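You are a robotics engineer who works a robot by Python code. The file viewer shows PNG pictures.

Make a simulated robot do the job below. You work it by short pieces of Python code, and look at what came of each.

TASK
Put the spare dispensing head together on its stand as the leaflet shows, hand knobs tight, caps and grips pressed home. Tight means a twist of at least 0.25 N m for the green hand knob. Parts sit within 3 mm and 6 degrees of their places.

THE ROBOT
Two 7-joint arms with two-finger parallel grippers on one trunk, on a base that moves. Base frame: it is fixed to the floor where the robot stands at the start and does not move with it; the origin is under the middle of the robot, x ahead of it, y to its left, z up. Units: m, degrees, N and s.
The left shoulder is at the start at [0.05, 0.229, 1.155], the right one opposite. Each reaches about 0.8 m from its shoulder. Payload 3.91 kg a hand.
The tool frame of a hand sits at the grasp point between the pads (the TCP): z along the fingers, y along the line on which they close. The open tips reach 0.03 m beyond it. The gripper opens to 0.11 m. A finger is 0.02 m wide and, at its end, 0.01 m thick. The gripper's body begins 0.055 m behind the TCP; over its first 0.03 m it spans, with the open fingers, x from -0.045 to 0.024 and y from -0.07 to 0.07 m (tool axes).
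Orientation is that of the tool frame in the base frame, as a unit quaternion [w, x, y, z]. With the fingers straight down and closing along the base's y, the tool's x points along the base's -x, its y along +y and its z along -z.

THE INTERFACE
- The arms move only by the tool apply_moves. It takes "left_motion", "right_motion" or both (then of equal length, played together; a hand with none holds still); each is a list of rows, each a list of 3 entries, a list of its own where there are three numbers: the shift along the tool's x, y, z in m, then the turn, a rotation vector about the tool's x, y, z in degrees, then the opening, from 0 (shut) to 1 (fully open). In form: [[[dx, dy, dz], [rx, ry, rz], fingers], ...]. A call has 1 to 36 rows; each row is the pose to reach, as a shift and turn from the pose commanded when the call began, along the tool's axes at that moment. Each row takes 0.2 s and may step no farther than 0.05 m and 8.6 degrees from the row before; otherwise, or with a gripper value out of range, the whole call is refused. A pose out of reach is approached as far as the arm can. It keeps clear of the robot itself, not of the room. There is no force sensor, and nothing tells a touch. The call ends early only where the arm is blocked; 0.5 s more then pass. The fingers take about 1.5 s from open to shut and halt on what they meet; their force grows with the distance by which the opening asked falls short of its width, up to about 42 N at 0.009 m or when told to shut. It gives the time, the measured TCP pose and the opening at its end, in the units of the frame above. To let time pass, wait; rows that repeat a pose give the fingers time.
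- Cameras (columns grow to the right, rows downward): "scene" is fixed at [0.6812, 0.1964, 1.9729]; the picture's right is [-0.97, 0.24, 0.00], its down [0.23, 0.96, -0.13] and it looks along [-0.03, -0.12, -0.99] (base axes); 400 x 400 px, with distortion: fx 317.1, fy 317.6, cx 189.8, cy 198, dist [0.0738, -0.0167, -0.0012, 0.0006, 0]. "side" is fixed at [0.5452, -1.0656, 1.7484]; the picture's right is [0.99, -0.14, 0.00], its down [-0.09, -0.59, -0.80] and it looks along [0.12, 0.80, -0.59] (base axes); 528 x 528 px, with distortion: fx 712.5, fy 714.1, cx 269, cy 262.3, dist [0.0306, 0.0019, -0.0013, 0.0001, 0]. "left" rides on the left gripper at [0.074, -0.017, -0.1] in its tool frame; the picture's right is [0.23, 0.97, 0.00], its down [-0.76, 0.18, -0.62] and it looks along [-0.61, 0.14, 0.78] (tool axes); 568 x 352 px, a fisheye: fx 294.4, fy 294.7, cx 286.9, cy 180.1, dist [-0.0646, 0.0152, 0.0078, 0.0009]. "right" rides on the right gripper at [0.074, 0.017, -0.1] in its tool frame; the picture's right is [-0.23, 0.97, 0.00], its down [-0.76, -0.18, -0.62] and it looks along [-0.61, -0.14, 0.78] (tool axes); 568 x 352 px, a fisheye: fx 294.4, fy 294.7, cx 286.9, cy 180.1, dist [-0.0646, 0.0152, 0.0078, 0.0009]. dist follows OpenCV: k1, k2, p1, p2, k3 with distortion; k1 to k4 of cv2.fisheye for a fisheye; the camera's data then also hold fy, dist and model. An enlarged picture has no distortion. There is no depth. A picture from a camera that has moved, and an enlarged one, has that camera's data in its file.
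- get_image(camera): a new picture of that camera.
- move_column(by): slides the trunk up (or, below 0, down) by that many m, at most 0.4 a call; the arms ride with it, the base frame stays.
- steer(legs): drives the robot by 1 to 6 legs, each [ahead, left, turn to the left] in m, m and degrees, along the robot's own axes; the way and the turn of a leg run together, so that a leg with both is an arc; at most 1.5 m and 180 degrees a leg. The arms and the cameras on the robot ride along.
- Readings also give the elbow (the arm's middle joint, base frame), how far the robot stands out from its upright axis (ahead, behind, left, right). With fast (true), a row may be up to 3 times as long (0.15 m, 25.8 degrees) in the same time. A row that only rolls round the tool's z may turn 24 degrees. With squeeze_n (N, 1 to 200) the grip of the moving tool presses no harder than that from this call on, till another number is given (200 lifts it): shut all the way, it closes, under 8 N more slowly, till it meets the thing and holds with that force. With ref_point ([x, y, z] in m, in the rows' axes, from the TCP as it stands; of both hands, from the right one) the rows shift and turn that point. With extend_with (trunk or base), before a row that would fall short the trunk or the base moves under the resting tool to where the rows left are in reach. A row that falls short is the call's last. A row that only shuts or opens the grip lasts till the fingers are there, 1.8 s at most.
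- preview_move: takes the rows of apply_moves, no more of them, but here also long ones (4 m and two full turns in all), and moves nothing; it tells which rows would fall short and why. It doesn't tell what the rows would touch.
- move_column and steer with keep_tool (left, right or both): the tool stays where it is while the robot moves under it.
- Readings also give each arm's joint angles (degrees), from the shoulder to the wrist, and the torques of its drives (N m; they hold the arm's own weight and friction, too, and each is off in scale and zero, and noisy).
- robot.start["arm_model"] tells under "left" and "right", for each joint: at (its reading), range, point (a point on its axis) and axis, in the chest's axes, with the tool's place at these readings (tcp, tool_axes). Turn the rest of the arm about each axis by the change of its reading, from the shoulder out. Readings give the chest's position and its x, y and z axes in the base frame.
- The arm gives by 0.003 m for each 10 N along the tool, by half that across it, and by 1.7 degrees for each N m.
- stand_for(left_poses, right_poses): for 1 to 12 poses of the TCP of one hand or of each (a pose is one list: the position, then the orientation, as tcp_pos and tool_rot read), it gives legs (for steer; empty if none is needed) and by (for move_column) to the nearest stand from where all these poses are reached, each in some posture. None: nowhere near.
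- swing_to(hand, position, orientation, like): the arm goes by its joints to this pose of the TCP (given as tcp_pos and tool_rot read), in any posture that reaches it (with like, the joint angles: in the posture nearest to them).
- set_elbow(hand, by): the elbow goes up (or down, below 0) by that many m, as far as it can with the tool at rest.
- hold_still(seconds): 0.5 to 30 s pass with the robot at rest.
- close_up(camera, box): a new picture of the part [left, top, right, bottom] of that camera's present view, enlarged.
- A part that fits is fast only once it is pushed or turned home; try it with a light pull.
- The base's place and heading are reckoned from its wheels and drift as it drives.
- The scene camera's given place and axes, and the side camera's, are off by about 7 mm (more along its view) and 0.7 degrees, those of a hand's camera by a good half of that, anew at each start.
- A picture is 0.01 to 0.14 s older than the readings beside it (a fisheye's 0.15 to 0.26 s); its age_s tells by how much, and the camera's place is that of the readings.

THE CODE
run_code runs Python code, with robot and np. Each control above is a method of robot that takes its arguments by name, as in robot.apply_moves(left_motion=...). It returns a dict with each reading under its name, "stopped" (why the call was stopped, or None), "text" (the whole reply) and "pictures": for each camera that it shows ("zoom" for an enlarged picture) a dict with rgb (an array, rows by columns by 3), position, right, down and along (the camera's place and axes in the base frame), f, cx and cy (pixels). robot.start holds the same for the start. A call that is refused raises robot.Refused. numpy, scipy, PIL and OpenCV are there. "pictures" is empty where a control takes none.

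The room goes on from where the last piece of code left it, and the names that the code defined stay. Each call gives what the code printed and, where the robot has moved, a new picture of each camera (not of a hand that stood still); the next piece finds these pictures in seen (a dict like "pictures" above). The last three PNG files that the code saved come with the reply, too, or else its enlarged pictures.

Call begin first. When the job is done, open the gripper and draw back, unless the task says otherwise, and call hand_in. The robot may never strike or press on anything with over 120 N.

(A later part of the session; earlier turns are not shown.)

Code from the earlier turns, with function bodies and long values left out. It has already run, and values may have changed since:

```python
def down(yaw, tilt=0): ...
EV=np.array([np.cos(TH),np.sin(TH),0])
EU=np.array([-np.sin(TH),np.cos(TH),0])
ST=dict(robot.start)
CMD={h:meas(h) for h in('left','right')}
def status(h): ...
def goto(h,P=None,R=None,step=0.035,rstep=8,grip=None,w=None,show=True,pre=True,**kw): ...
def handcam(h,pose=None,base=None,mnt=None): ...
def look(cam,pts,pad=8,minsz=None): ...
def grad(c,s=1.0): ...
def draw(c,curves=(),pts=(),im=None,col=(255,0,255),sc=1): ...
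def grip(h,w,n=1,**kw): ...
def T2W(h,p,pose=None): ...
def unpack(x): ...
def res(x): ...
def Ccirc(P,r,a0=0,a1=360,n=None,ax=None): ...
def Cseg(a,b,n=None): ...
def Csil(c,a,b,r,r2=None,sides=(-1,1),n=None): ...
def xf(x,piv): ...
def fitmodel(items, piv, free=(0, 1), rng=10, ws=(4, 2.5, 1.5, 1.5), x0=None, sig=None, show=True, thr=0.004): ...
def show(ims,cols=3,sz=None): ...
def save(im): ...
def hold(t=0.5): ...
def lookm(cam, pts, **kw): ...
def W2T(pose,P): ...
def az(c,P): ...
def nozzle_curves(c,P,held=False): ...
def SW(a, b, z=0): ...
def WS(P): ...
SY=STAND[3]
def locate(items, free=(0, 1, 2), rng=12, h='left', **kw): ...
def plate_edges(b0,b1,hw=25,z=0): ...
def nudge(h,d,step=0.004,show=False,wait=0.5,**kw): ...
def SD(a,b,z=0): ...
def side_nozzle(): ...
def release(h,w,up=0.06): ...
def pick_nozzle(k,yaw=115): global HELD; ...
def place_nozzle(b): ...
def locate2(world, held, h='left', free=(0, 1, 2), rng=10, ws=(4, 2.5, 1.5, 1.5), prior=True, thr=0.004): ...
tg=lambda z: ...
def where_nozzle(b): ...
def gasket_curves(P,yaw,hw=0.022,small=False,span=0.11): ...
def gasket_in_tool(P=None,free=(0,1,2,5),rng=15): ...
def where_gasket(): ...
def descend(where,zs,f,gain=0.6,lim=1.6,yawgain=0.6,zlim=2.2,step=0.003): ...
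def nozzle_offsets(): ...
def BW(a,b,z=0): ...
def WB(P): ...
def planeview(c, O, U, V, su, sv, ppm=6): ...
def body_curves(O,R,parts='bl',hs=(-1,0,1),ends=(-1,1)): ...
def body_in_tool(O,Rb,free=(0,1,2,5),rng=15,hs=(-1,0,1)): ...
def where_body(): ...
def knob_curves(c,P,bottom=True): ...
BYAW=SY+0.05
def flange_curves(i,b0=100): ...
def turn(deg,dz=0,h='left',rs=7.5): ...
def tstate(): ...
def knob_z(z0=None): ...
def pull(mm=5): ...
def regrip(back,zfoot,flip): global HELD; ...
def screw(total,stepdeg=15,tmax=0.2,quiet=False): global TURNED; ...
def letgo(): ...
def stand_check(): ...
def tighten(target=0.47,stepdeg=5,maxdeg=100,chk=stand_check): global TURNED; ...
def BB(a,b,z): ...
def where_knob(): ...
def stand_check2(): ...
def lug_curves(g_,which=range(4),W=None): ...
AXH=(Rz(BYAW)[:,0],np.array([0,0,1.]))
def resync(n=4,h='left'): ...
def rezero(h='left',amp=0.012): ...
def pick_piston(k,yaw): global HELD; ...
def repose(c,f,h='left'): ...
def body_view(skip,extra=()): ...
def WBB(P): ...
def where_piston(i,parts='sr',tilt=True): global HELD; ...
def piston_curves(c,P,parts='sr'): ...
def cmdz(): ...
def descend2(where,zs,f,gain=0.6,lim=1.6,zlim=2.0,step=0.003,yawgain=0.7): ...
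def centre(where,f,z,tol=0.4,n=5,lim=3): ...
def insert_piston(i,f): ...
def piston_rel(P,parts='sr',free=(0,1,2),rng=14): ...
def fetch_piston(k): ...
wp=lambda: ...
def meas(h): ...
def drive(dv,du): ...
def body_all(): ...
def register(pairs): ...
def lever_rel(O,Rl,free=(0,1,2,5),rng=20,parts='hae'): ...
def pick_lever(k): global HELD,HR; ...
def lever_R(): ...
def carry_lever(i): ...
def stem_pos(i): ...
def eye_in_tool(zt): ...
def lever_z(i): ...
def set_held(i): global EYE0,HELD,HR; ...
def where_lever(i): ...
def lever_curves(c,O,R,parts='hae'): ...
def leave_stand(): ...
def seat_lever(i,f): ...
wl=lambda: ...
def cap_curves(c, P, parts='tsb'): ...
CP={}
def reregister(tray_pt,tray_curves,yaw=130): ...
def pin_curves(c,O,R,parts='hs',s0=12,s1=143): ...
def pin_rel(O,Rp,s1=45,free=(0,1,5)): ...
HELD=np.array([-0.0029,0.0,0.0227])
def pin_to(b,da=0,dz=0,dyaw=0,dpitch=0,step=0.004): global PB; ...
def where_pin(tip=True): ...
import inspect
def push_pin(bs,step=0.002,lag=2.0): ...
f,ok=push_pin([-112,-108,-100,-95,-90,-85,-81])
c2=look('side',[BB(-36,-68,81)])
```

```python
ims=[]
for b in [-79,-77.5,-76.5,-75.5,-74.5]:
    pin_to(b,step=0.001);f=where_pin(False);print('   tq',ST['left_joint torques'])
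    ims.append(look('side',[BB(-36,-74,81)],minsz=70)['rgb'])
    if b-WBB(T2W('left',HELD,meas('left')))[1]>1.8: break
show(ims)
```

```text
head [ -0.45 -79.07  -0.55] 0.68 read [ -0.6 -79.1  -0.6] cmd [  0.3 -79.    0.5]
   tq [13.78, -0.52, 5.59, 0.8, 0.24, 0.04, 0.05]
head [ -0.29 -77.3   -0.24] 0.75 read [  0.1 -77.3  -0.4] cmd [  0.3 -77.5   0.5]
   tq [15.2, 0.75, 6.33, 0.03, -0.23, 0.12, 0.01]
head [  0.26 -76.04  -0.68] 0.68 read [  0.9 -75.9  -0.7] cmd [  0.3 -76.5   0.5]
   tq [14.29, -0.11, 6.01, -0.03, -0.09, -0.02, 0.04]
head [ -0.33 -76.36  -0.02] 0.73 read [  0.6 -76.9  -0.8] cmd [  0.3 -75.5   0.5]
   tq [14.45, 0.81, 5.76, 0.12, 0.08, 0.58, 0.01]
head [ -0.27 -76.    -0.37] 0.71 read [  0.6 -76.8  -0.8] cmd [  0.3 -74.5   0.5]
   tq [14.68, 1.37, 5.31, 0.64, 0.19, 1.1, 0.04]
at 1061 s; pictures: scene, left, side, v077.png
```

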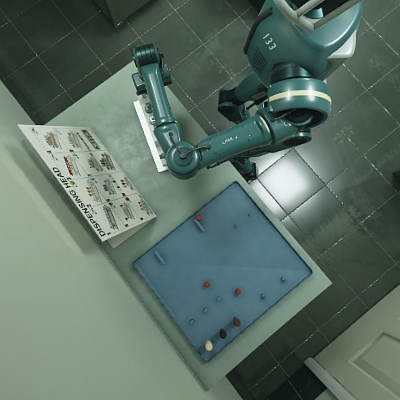

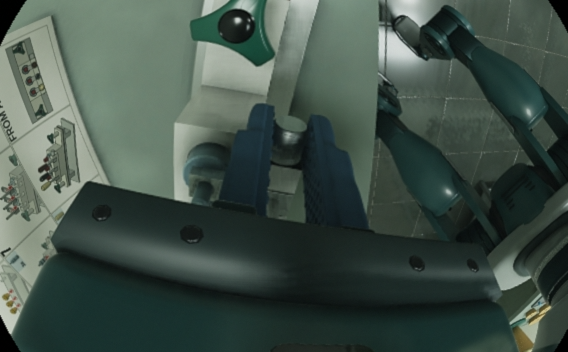

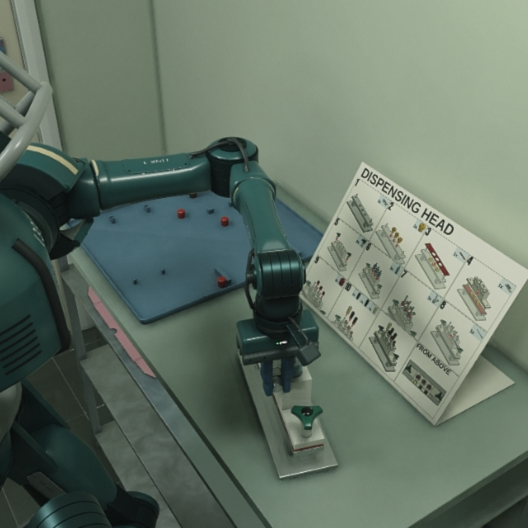

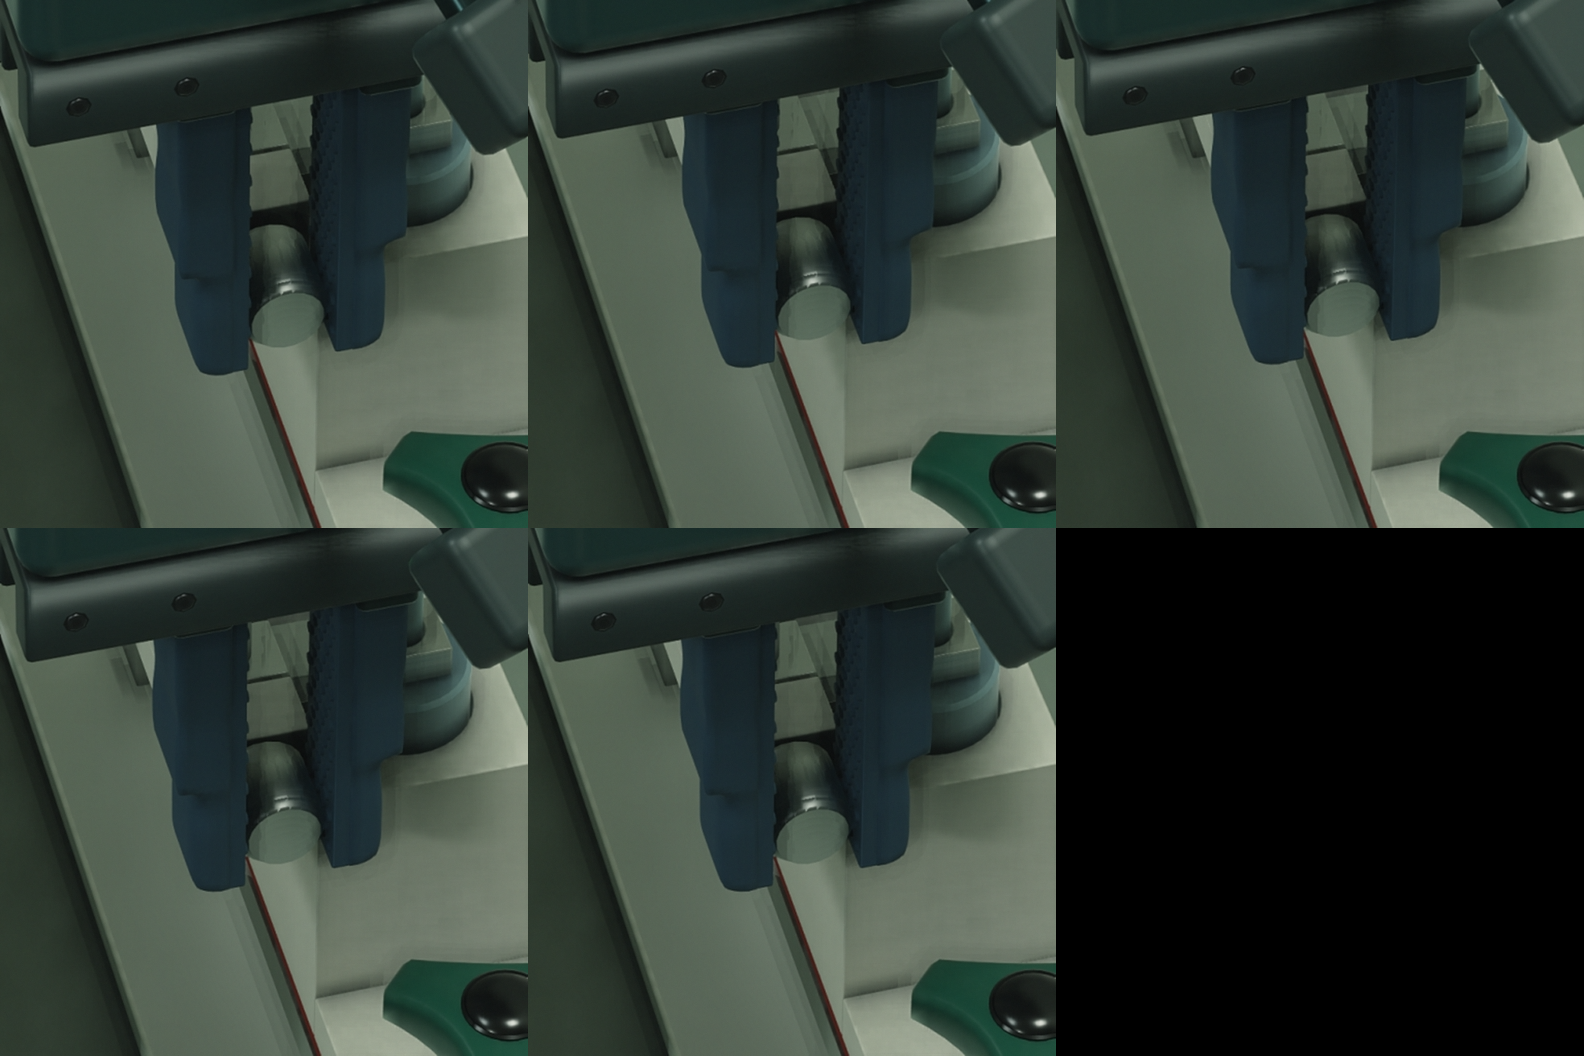

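```python
pin_to(-76,step=0.001);print(ST['left_joint torques'])
release('left',0.028,up=0.10)
goto('left',BB(-20,0,200),down(SY+180),grip=0.5);hold(1)
goto('left',BB(-20,0,210),show=False);goto('left',BB(-25,5,200),show=False);goto('left',BB(-20,0,200),show=False);hold();resync(4)
ch,cu=body_all();f1=fitmodel([(ch,cu)],BB(0,0,80),free=(0,1,2,5),rng=10)
a=look('left',[BB(-36,-75,81)],minsz=70);b=look('left',[BB(-36,70,81)],minsz=70);c=look('side',[BB(-36,-68,81)],minsz=90)
pin=[Ccirc(BB(-36,-68,81.1),0.0075,ax=AXH)[0],Ccirc(BB(-36,-86,81.1),0.0075,ax=AXH)[0],BB(-36,72,81.1)[None]]
show(f1['ims']+[draw(a,pin),draw(b,pin),draw(c,pin)],cols=2)
```

```text
[14.82, 1.67, 5.86, 0.17, -0.12, 0.46, -0.03]
left P[ 0.6871 -0.2324  1.0776] dP(mm)[-0.1 -0.4 -0.2] dR[-0.11 -0.01 -0.06] w=0.0549 q=[103.9, 42.4, -89.4, 107.4, -77.2, 96.2, 87.7]
resync [-0.2  0.5 -1.4] [-0.14 -0.04 -0.15]
fit [ 0.85  0.39  0.45  0.    0.   -0.04] P [ 0.7079 -0.2293  0.9582] inl 0.93 mad 0.18
at 1072 s; pictures: scene, left, side, v078.png
```

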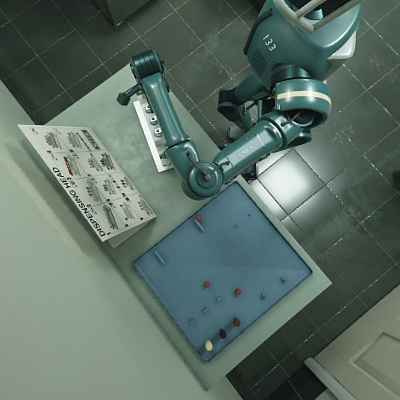

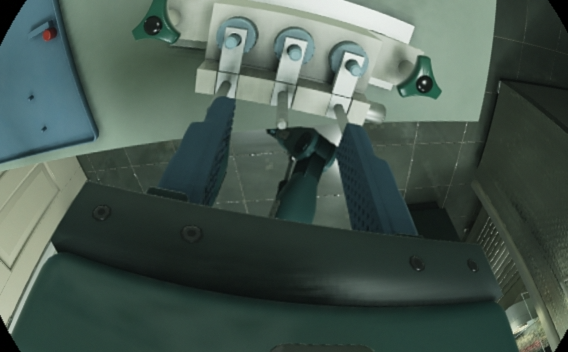

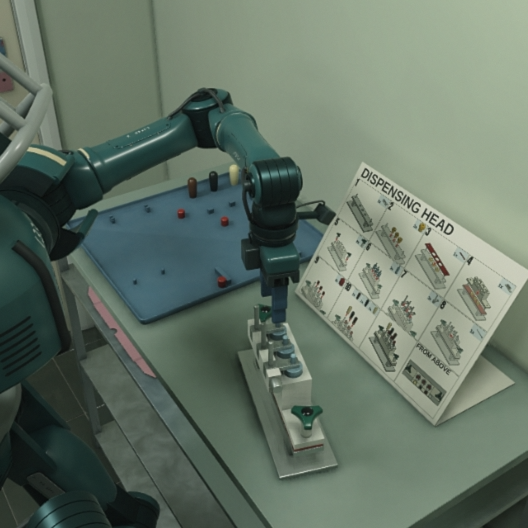

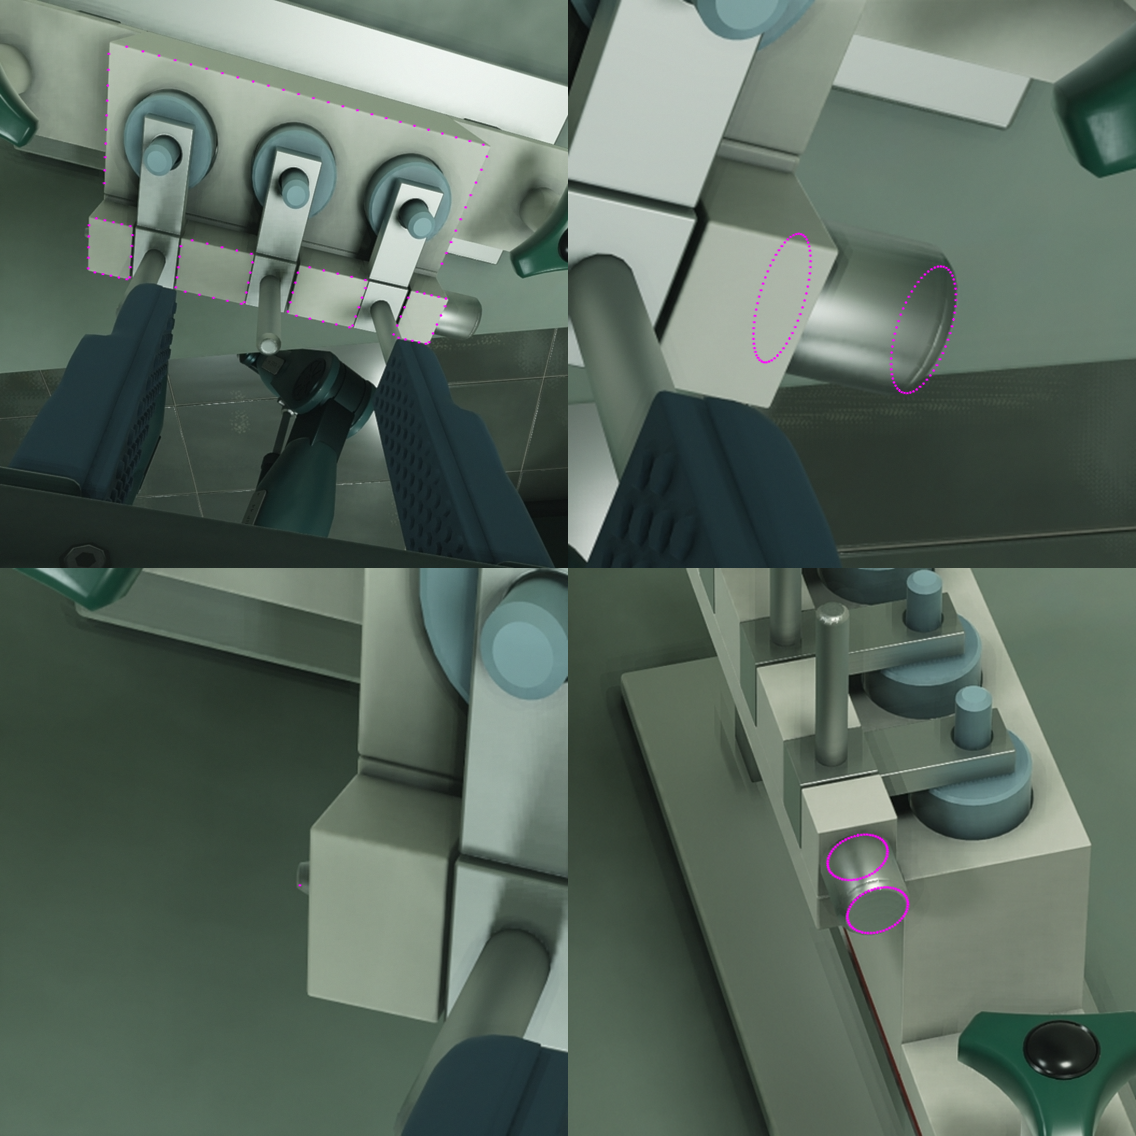

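```python
print(CP)
goto('left',[0.65,-0.03,1.10],down(170),show=False)
c1=np.array(CP['c1'] if isinstance(CP,dict) else CP[0]);print(c1)
goto('left',np.r_[c1[:2],0.93],down(150),grip=0.45);hold()
ch=look('left',[c1+[0,0,0.008]],minsz=100)
f=fitmodel([(ch,cap_curves(ch,c1))],c1,free=(0,1),rng=25)
cs=look('side',[c1],minsz=88)
show(f['ims']+[cs['rgb']])
```

```text
{'c1': array([0.634 , 0.1153, 0.8249]), 'c2': array([0.6625, 0.3458, 0.8249]), 'c3': array([0.5633, 0.3943, 0.8249])}
[0.634  0.1153 0.8249]
left P[0.6334 0.1184 0.9327] dP(mm)[-0.7  3.1  2.7] dR[0.14 0.08 0.05] w=0.0495 q=[91.3, 105.5, -99.9, 119.0, -94.6, 82.6, -0.7]
fit [ 2.77 -2.22  0.    0.    0.    0.  ] P [0.6368 0.1131 0.8249] inl 0.79 mad 0.31
at 1077 s; pictures: scene, left, side, v079.png
```

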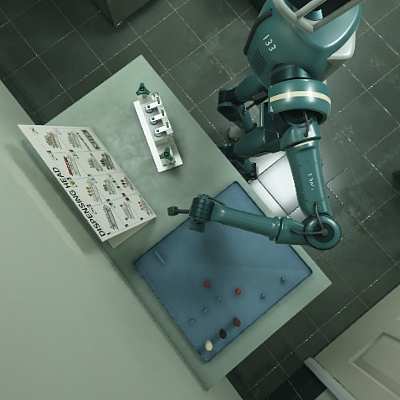

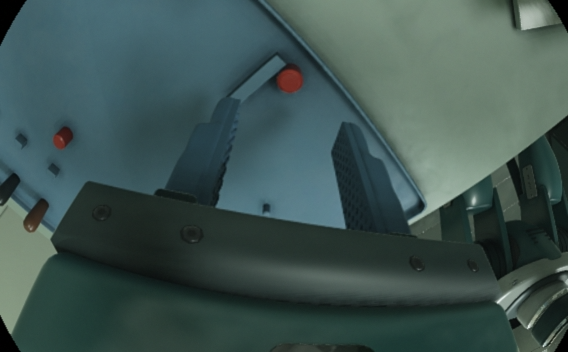

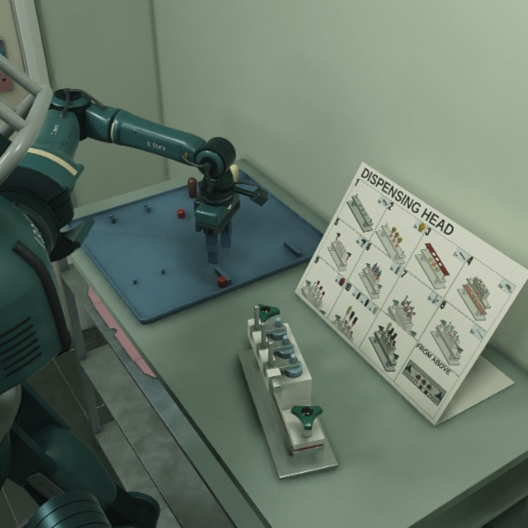

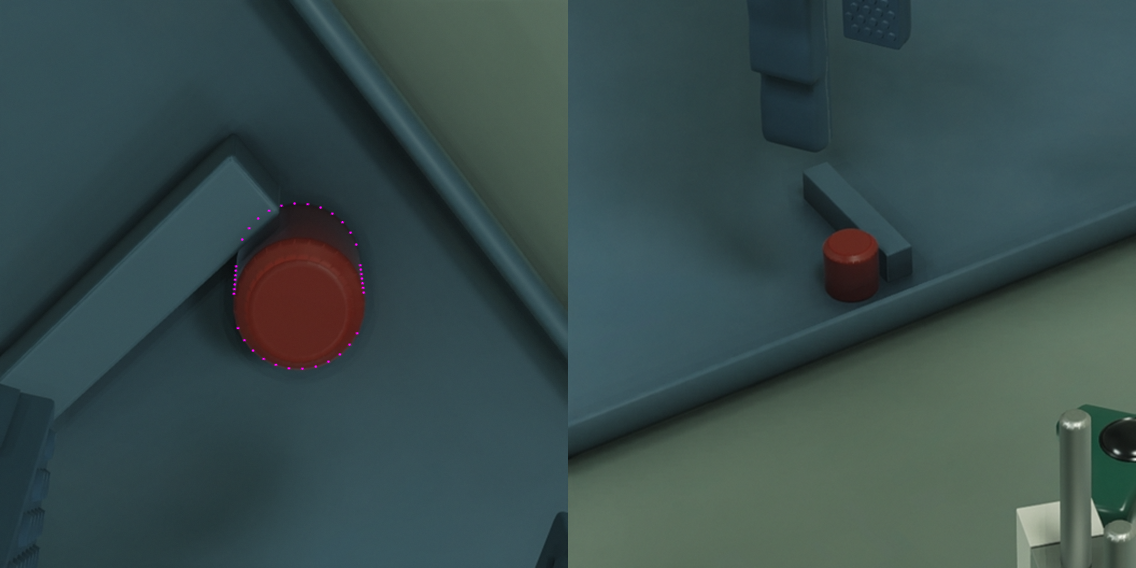

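```python
goto('left',np.r_[c1[:2],0.92],down(175),show=False);goto('left',np.r_[c1[:2],0.91],down(195),show=False);goto('left',np.r_[c1[:2],0.90],down(205),show=False);hold();resync(4)
goto('left',np.r_[c1[:2],0.895],down(205),grip=0.35);hold()
ch=look('left',[c1+[0,0,0.008]],minsz=150)
f=fitmodel([(ch,cap_curves(ch,c1))],c1,free=(0,1),rng=25)
save(f['ims'][0])
```

```text
resync [-0.1  1.1  2.3] [-0.    0.1   0.14]
left P[0.6339 0.1148 0.8949] dP(mm)[-0.2 -0.5 -0.1] dR[-0.14  0.09  0.03] w=0.0384 q=[88.2, 103.3, -105.1, 117.5, -97.6, 74.9, 55.5]
fit [0.44 1.46 0.   0.   0.   0.  ] P [0.6345 0.1168 0.8249] inl 0.42 mad 0.37
at 1083 s; pictures: scene, left, side, v080.png
```

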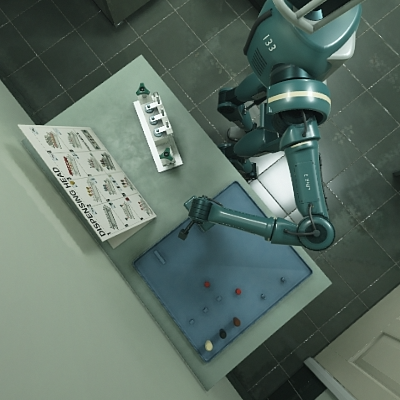

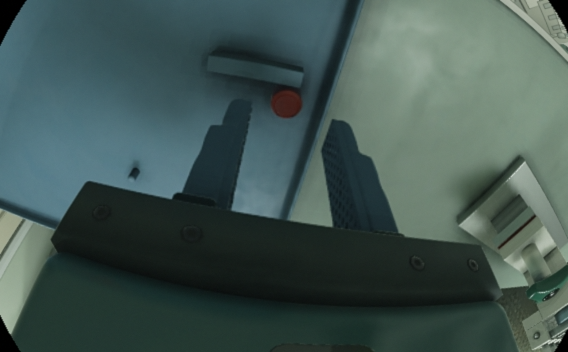

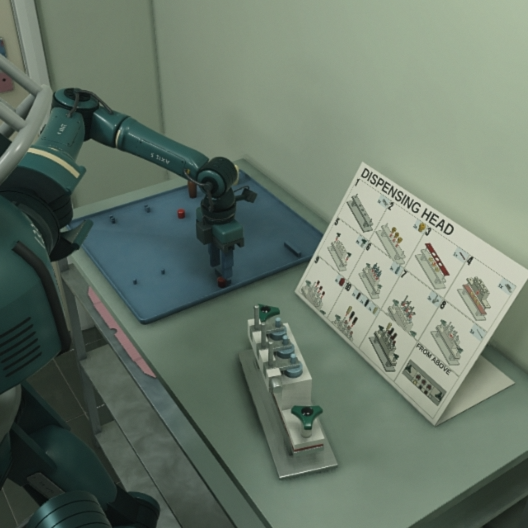

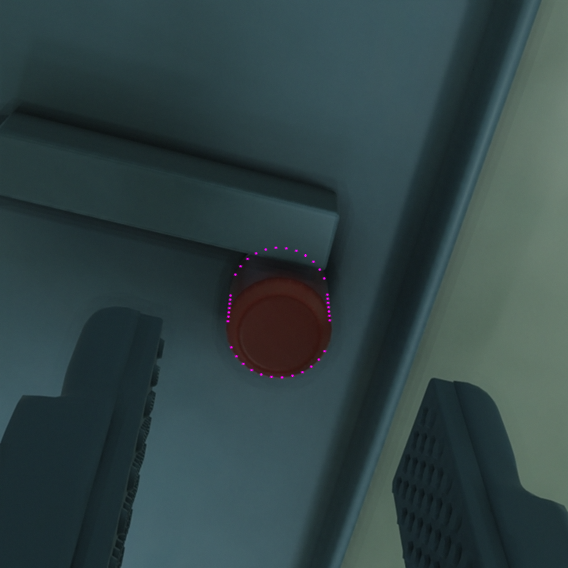

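```python
O=f['P']
show([planeview(ch,O+[0,0,z*1e-3],-EU,EV,(-45,45),(-45,45)) for z in (8,12,16)],cols=3)
```

```text
at 1083 s; pictures: v081.png
```

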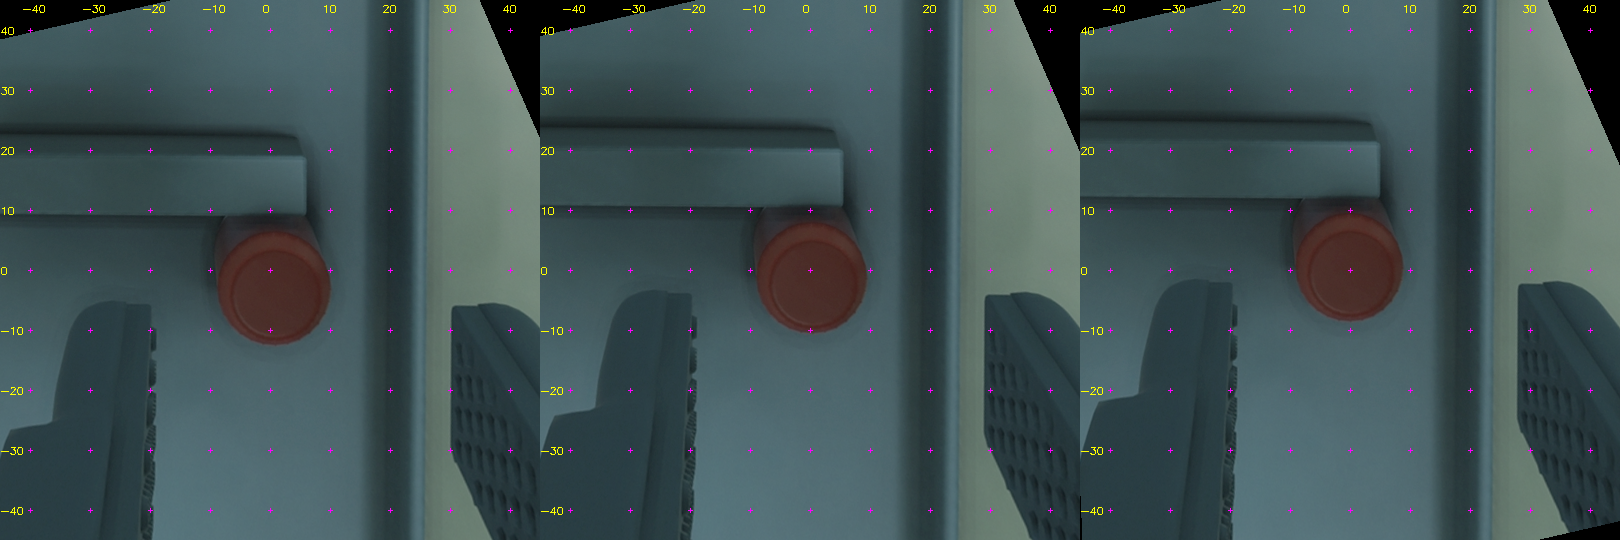

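```python
ZT=0.8249
def redden(c):
    d=dict(c);im=c['rgb'].astype(np.float32);r=(im[...,0]+4)/(im.sum(2)+12)
    m=np.clip((r-0.22)/0.4,0,1)*255
    d['rgb']=np.repeat(m[...,None],3,2).astype(np.uint8)
    for k in list(d):
        if k not in ('rgb','position','right','down','along','f','cx','cy','fy','dist','model','raw','cam','cmd','meas','age_s'): 
            d.pop(k)
    return d
print([k for k in ch]);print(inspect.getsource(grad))
c1=f['P'].copy()
goto('left',c1-EV*0.002+[0,0,0.030+0.022],down(205.3),grip=0.024/0.11,step=0.01);hold(1)
ch=look('left',[c1+[0,0,0.008]],minsz=130);cr=redden(ch)
f=fitmodel([(cr,cap_curves(cr,c1,'ts')+[Ccirc(c1+[0,0,0.0155],0.0088,az(ch,c1)+90,az(ch,c1)+110)])],c1,free=(0,1),rng=15)
print('cap in tool',W2T('left',f['P'])*1e3)
cs=look('side',[c1],minsz=70)
show(f['ims']+[ch['rgb'],cs['rgb']])
```

```text
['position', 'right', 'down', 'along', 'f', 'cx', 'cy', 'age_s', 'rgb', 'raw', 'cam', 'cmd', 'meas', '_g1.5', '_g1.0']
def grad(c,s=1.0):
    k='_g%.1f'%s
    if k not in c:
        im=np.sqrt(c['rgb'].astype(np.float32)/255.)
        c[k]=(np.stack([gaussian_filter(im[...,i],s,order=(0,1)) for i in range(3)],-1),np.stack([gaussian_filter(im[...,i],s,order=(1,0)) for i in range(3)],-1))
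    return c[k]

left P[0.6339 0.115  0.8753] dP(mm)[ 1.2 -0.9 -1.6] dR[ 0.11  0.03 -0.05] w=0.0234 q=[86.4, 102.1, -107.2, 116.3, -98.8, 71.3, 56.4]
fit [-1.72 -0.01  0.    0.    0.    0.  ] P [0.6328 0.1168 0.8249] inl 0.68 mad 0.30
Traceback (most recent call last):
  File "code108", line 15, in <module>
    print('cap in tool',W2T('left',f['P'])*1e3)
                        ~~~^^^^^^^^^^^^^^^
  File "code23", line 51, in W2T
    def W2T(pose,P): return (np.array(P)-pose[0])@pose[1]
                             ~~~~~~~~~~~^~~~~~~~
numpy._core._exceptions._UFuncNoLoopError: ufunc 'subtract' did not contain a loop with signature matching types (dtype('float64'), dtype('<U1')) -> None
at 1085 s; pictures: scene, left, side, 2113_zoom.png
```

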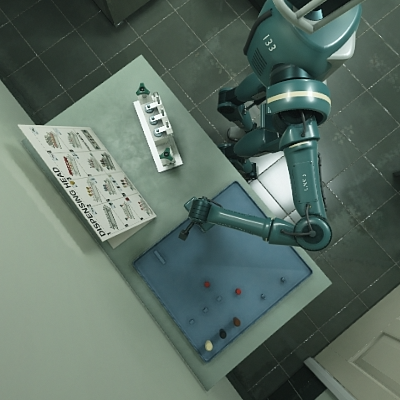

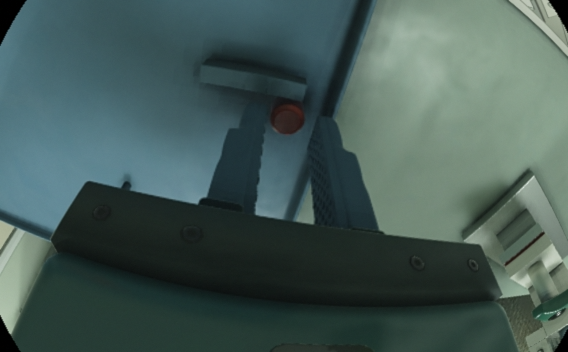

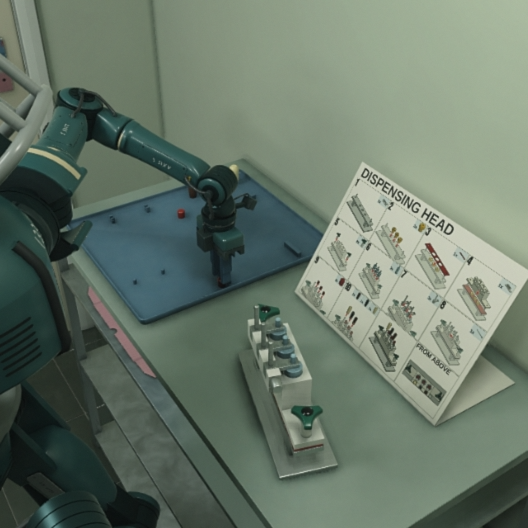

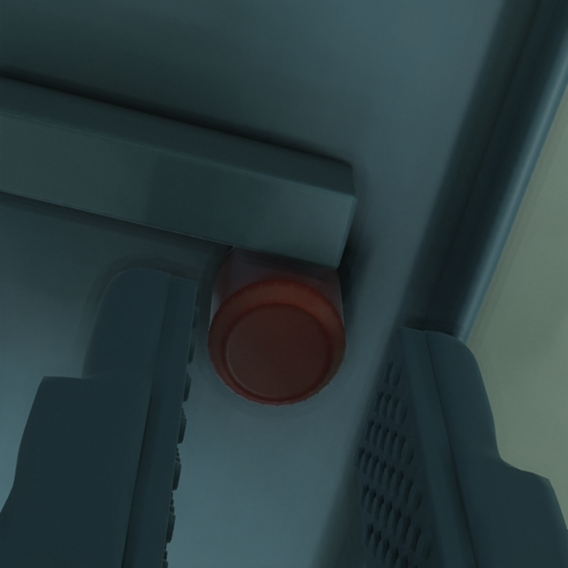

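```python
print('cap in tool',W2T(CMD['left'],f['P'])*1e3,'meas',W2T(meas('left'),f['P'])*1e3)
P_,R_=CMD['left']
im=planeview(ch,P_+R_[:,2]*0.03,R_[:,1],R_[:,0],(-35,35),(-25,25),ppm=9)
show(f['ims']+[im])
```

```text
cap in tool [ 0.4447 -0.7231 52.    ] meas [-0.3491 -1.8757 50.7   ]
at 1085 s; pictures: v082.png
```

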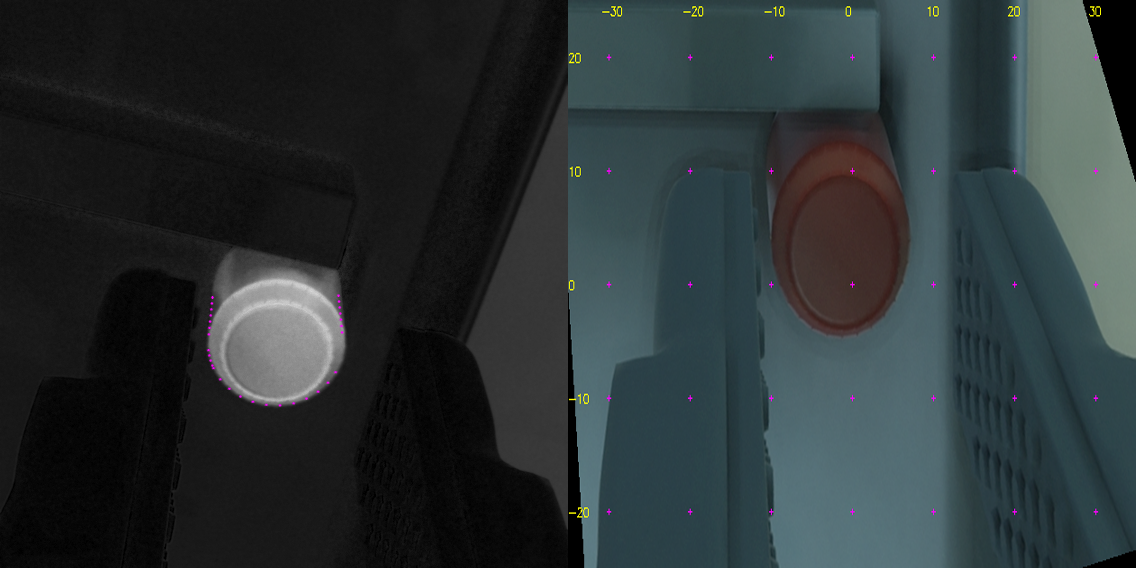

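```python
P_,R_=CMD['left']
goto('left',P_+R_@np.array([-0.0015,-0.0007,0]),grip=0.0205/0.11,pre=False,show=False);hold(1)
nudge('left',[0,0,-0.007],step=0.003)
ch=look('left',[c1+[0,0,0.008]],minsz=130);cr=redden(ch)
def captop(c,P):
    a=az(c,P);return [Ccirc(P+[0,0,0.0153],0.0088,a+85,a+275)]
f=fitmodel([(cr,captop(cr,c1))],c1,free=(0,1),rng=15)
e=W2T(CMD['left'],f['P'])*1e3;print('cap in tool',e,status('left'))
ims=f['ims']+[ch['rgb']]
show(ims)
```

```text
fit [-0.52  0.23  0.    0.    0.    0.  ] P [0.634  0.117  0.8249] inl 0.77 mad 0.31
cap in tool [ 3.1312  0.2711 45.    ] left P[0.631  0.1141 0.8692] dP(mm)[-0.  -1.8 -0.7] dR[-0.   -0.   -0.05] w=0.0204 q=[85.6, 102.0, -108.0, 116.5, -99.5, 69.7, 56.8]
at 1089 s; pictures: scene, left, side, v083.png
```

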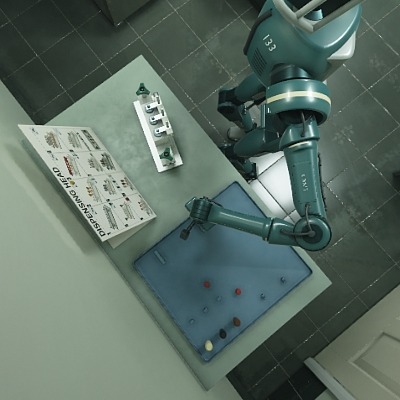

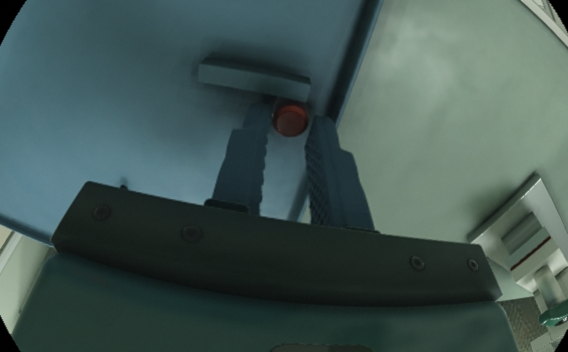

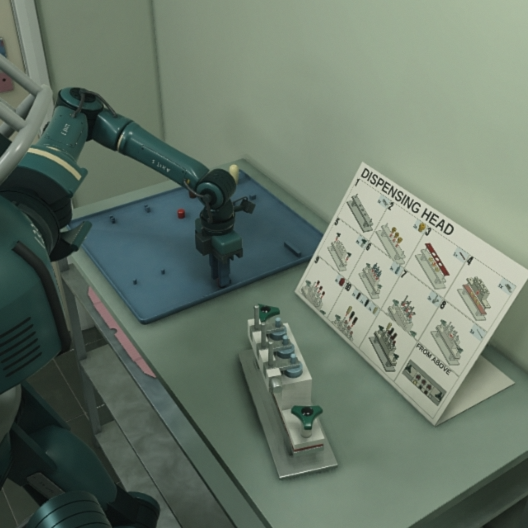

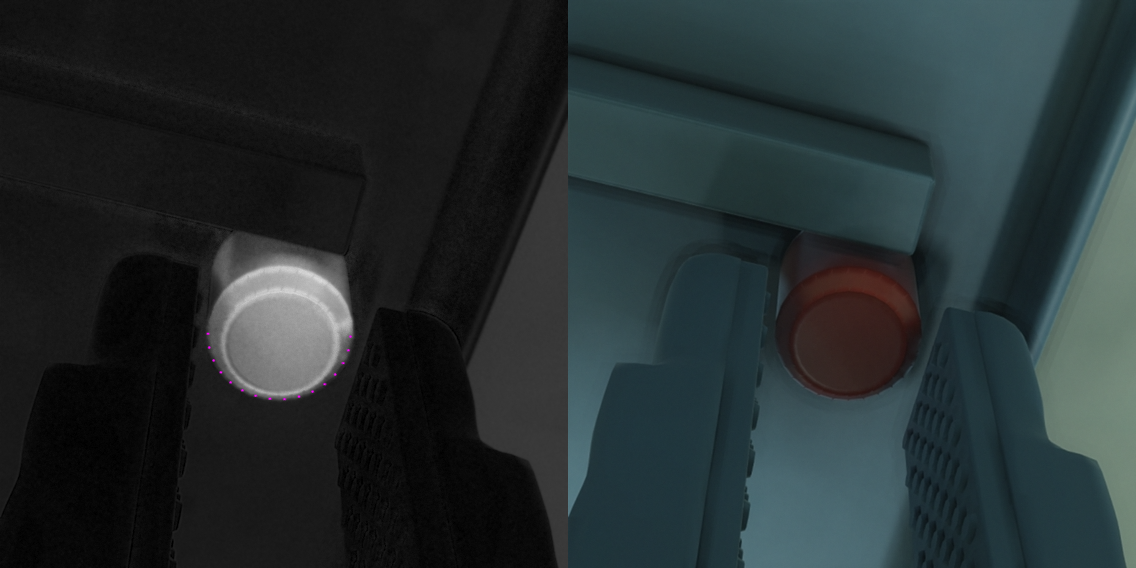

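```python
P_,R_=CMD['left']
nudge('left',R_@np.array([0.0007,0.0,0.006]),step=0.002);print(status('left'),ST['left_joint torques'])
print(grip('left',0,squeeze_n=30));hold();print(status('left'))
zt=meas('left')[0][2]-ZT;print('TCP above tray',zt)
nudge('left',[0,0,0.015],step=0.004);goto('left',CMD['left'][0]+[0,0,0.05]);hold()
HELD=np.array([0.0025,0,zt])
def held_cap():
    O=T2W('left',HELD);ch=look('left',[O+[0,0,0.008]],minsz=80);cr=redden(ch);a=az(ch,O)
    cu=[Ccirc(O+[0,0,0.0153],0.0088,a+125,a+235),Ccirc(O+[0,0,0.0007],0.0088,a-55,a+55)]+Csil(ch,O+[0,0,0.002],O+[0,0,0.007],0.0088,n=6)
    f=fitmodel([(cr,cu)],O,free=(0,1),rng=10)
    return f,ch
f,ch=held_cap();print(W2T(CMD['left'],f['P'])*1e3)
cs=look('side',[T2W('left',HELD)],minsz=60)
show(f['ims']+[ch['rgb'],cs['rgb']])
```

```text
left P[0.6304 0.1166 0.8633] dP(mm)[-1.3  0.4 -0.6] dR[-0.   -0.   -0.05] w=0.0204 q=[85.1, 101.6, -108.5, 115.9, -99.7, 68.7, 56.7] [3.98, 1.63, 4.89, 1.14, -0.09, -0.01, 0.01]
0.0174
left P[0.6304 0.1166 0.8634] dP(mm)[-1.3  0.4 -0.5] dR[-0.   -0.   -0.05] w=0.0171 q=[85.1, 101.7, -108.5, 115.9, -99.7, 68.7, 56.7]
TCP above tray 0.03849999999999998
left P[0.63   0.1149 0.9273] dP(mm)[-1.7 -1.3 -1.6] dR[-0.   -0.   -0.05] w=0.0171 q=[91.4, 105.6, -101.1, 119.6, -95.1, 81.8, 55.2]
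fit [0.89 0.16 0.   0.   0.   0.  ] P [0.6348 0.1174 0.8904] inl 0.56 mad 0.31
[ 3.3716  0.2297 38.5   ]
at 1096 s; pictures: scene, left, side, v084.png
```

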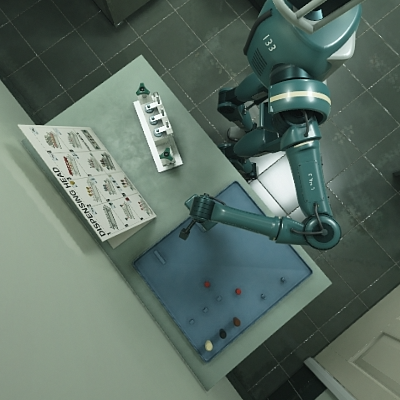

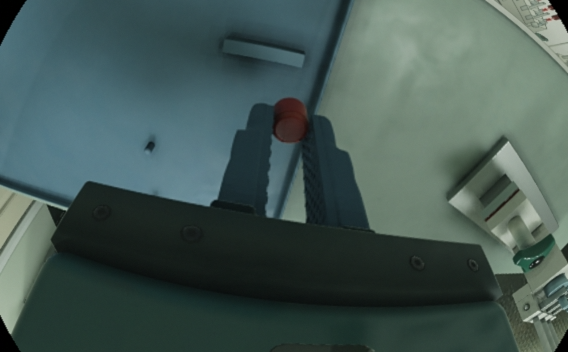

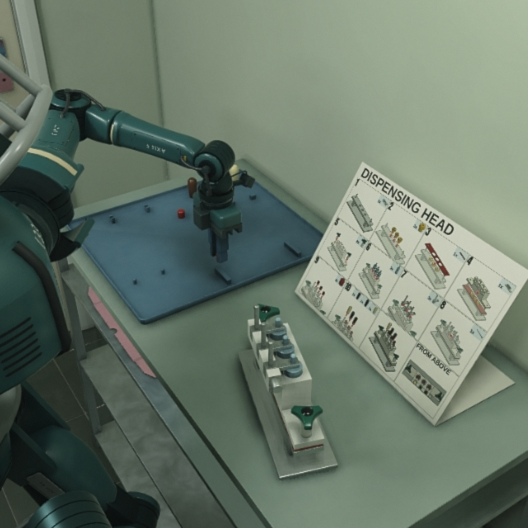

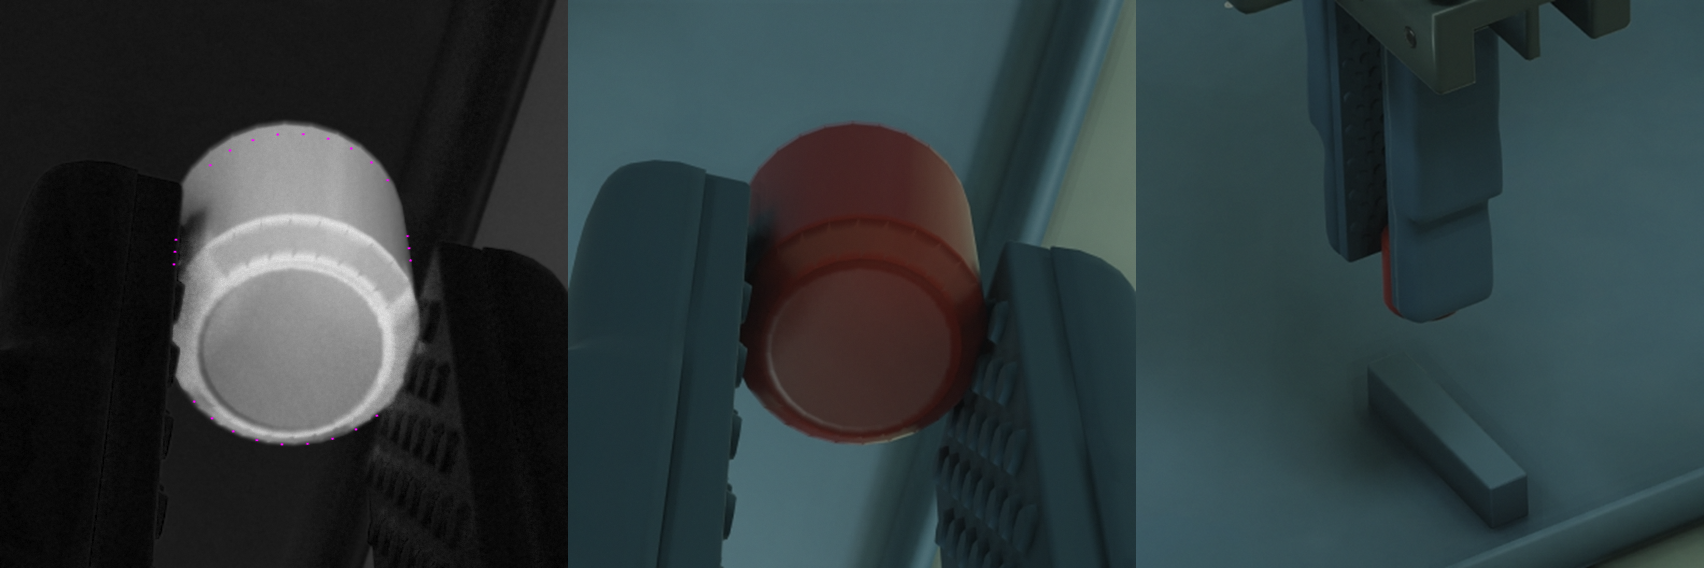

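```python
HELD=np.array([0.0034,0.0002,0.0385])
goto('left',[0.65,0.02,1.08],down(170),show=False)
goto('left',BB(0,44,215),down(140),show=False);goto('left',BB(0,20,215),down(105),show=False);goto('left',BB(0,0,210),down(100));hold(1);resync(3)
O=T2W('left',HELD);ch=look('left',[O+[0,0,0.008]],minsz=80);cs=look('side',[O+[0,0,0.008]],minsz=40)
ms=[Ccirc(O,0.0088)[0],Ccirc(O+[0,0,0.0145],0.0088)[0],Ccirc(O+[0,0,0.017],0.006)[0]]
show([draw(ch,ms),draw(cs,ms),cs['rgb']])
```

```text
left P[ 0.7068 -0.2308  1.0854] dP(mm)[-0.3 -1.1 -2.4] dR[ 0.09 -0.07  0.05] w=0.0171 q=[101.5, 40.9, -85.8, 102.9, -78.9, 99.4, -1.4]
resync [-0.6 -2.6 -1.7] [0.14 0.04 0.06]
at 1103 s; pictures: scene, left, side, v085.png
```

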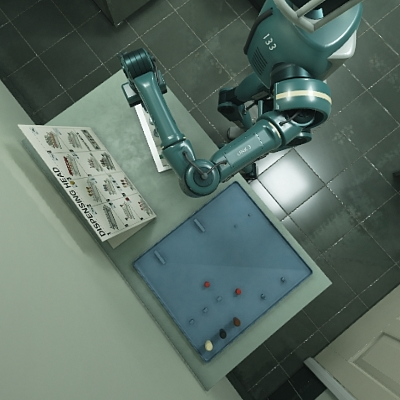

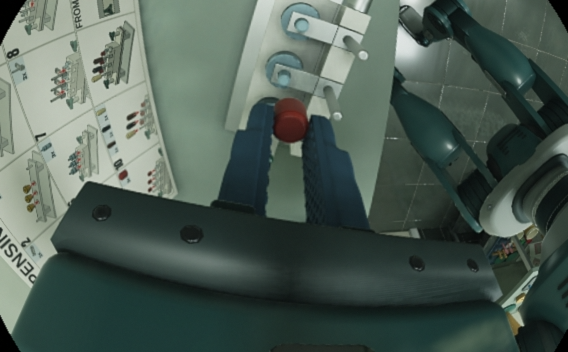

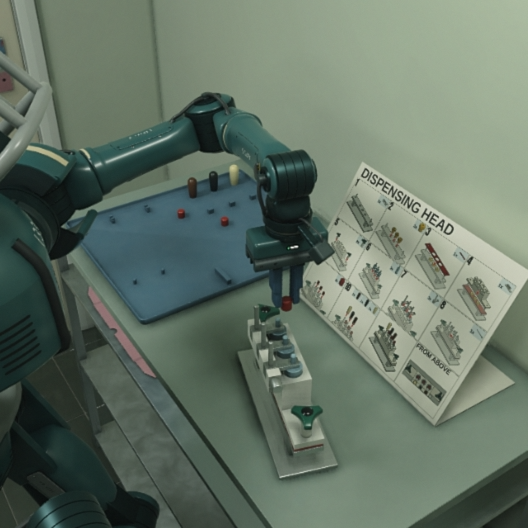

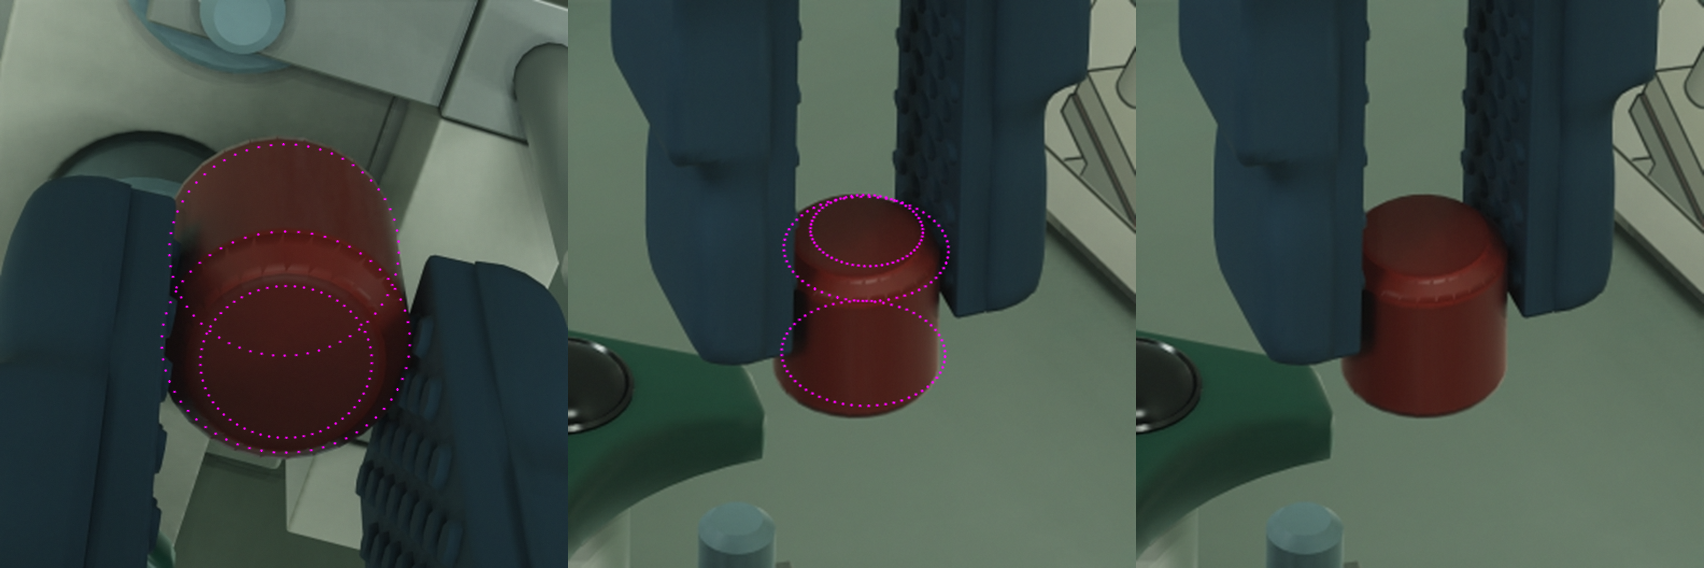

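```python
def cap_model(c,O):
    a=az(c,O)
    return [Ccirc(O+[0,0,0.0152],0.0088,a+130,a+230,n=14),Ccirc(O,0.0088,a-55,a+55,n=14)]
def held_cap(upd_=True):
    global HELD
    O=T2W('left',HELD);ch=look('left',[O+[0,0,0.008]],minsz=80);cr=redden(ch)
    f=fitmodel([(cr,cap_model(ch,O))],O,free=(0,1),rng=10)
    h=W2T(CMD['left'],f['P']);print('held',np.round(h*1e3,2))
    if upd_: HELD=h
    return f,ch
f,ch=held_cap();ims=f['ims']
R=down(BYAW+180)
goto('left',BB(0,44,160)-R@HELD,R,show=False);goto('left',BB(0,44,150)-R@HELD,R,step=0.005);hold(1)
fb=body_view(1);print(fb['x'],fb['inl'],fb['read']);ims+=fb['ims']
STEM={}
for i in(1,0,-1):
    S=BB(0,44*i,102.6);ch=handcam('left',fb['pose'],look('left',[S],minsz=60));a=az(ch,S)
    cu=[Ccirc(S,0.0032),Ccirc(S-[0,0,0.0015],0.0045,a+100,a+260)]+Csil(ch,S-[0,0,0.011],S-[0,0,0.003],0.0045,n=8)
    f=fitmodel([(ch,cu)],S,free=(0,1),rng=8,show=False,thr=0.002);STEM[i]=WBB(f['P']);print(i,np.round(STEM[i],2),f['inl']);ims+=f['ims']
show(ims)
```

```text
fit [ 0.44 -0.25  0.    0.    0.    0.  ] P [ 0.7073 -0.2359  1.0476] inl 0.57 mad 0.42
held [ 3.72 -0.19 38.5 ]
left P[ 0.698  -0.1849  1.0662] dP(mm)[-0.4  1.7 -0.1] dR[-0.1  -0.24 -0.34] w=0.0171 q=[103.5, 50.4, -90.7, 110.0, -78.8, 95.9, 81.7]
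[-0.1884  0.7478 -0.175  -0.0539 -0.0605 -0.3752] [0.83] [-0.4812  1.7051 -0.0991 -0.1078 -0.1209 -0.3412]
1 [ -0.2   44.42 102.6 ] 0.39215686274509803
0 [ -0.14  -0.65 102.6 ] 0.39215686274509803
-1 [ -0.32 -44.75 102.6 ] 0.5
at 1109 s; pictures: scene, left, side, v086.png
```

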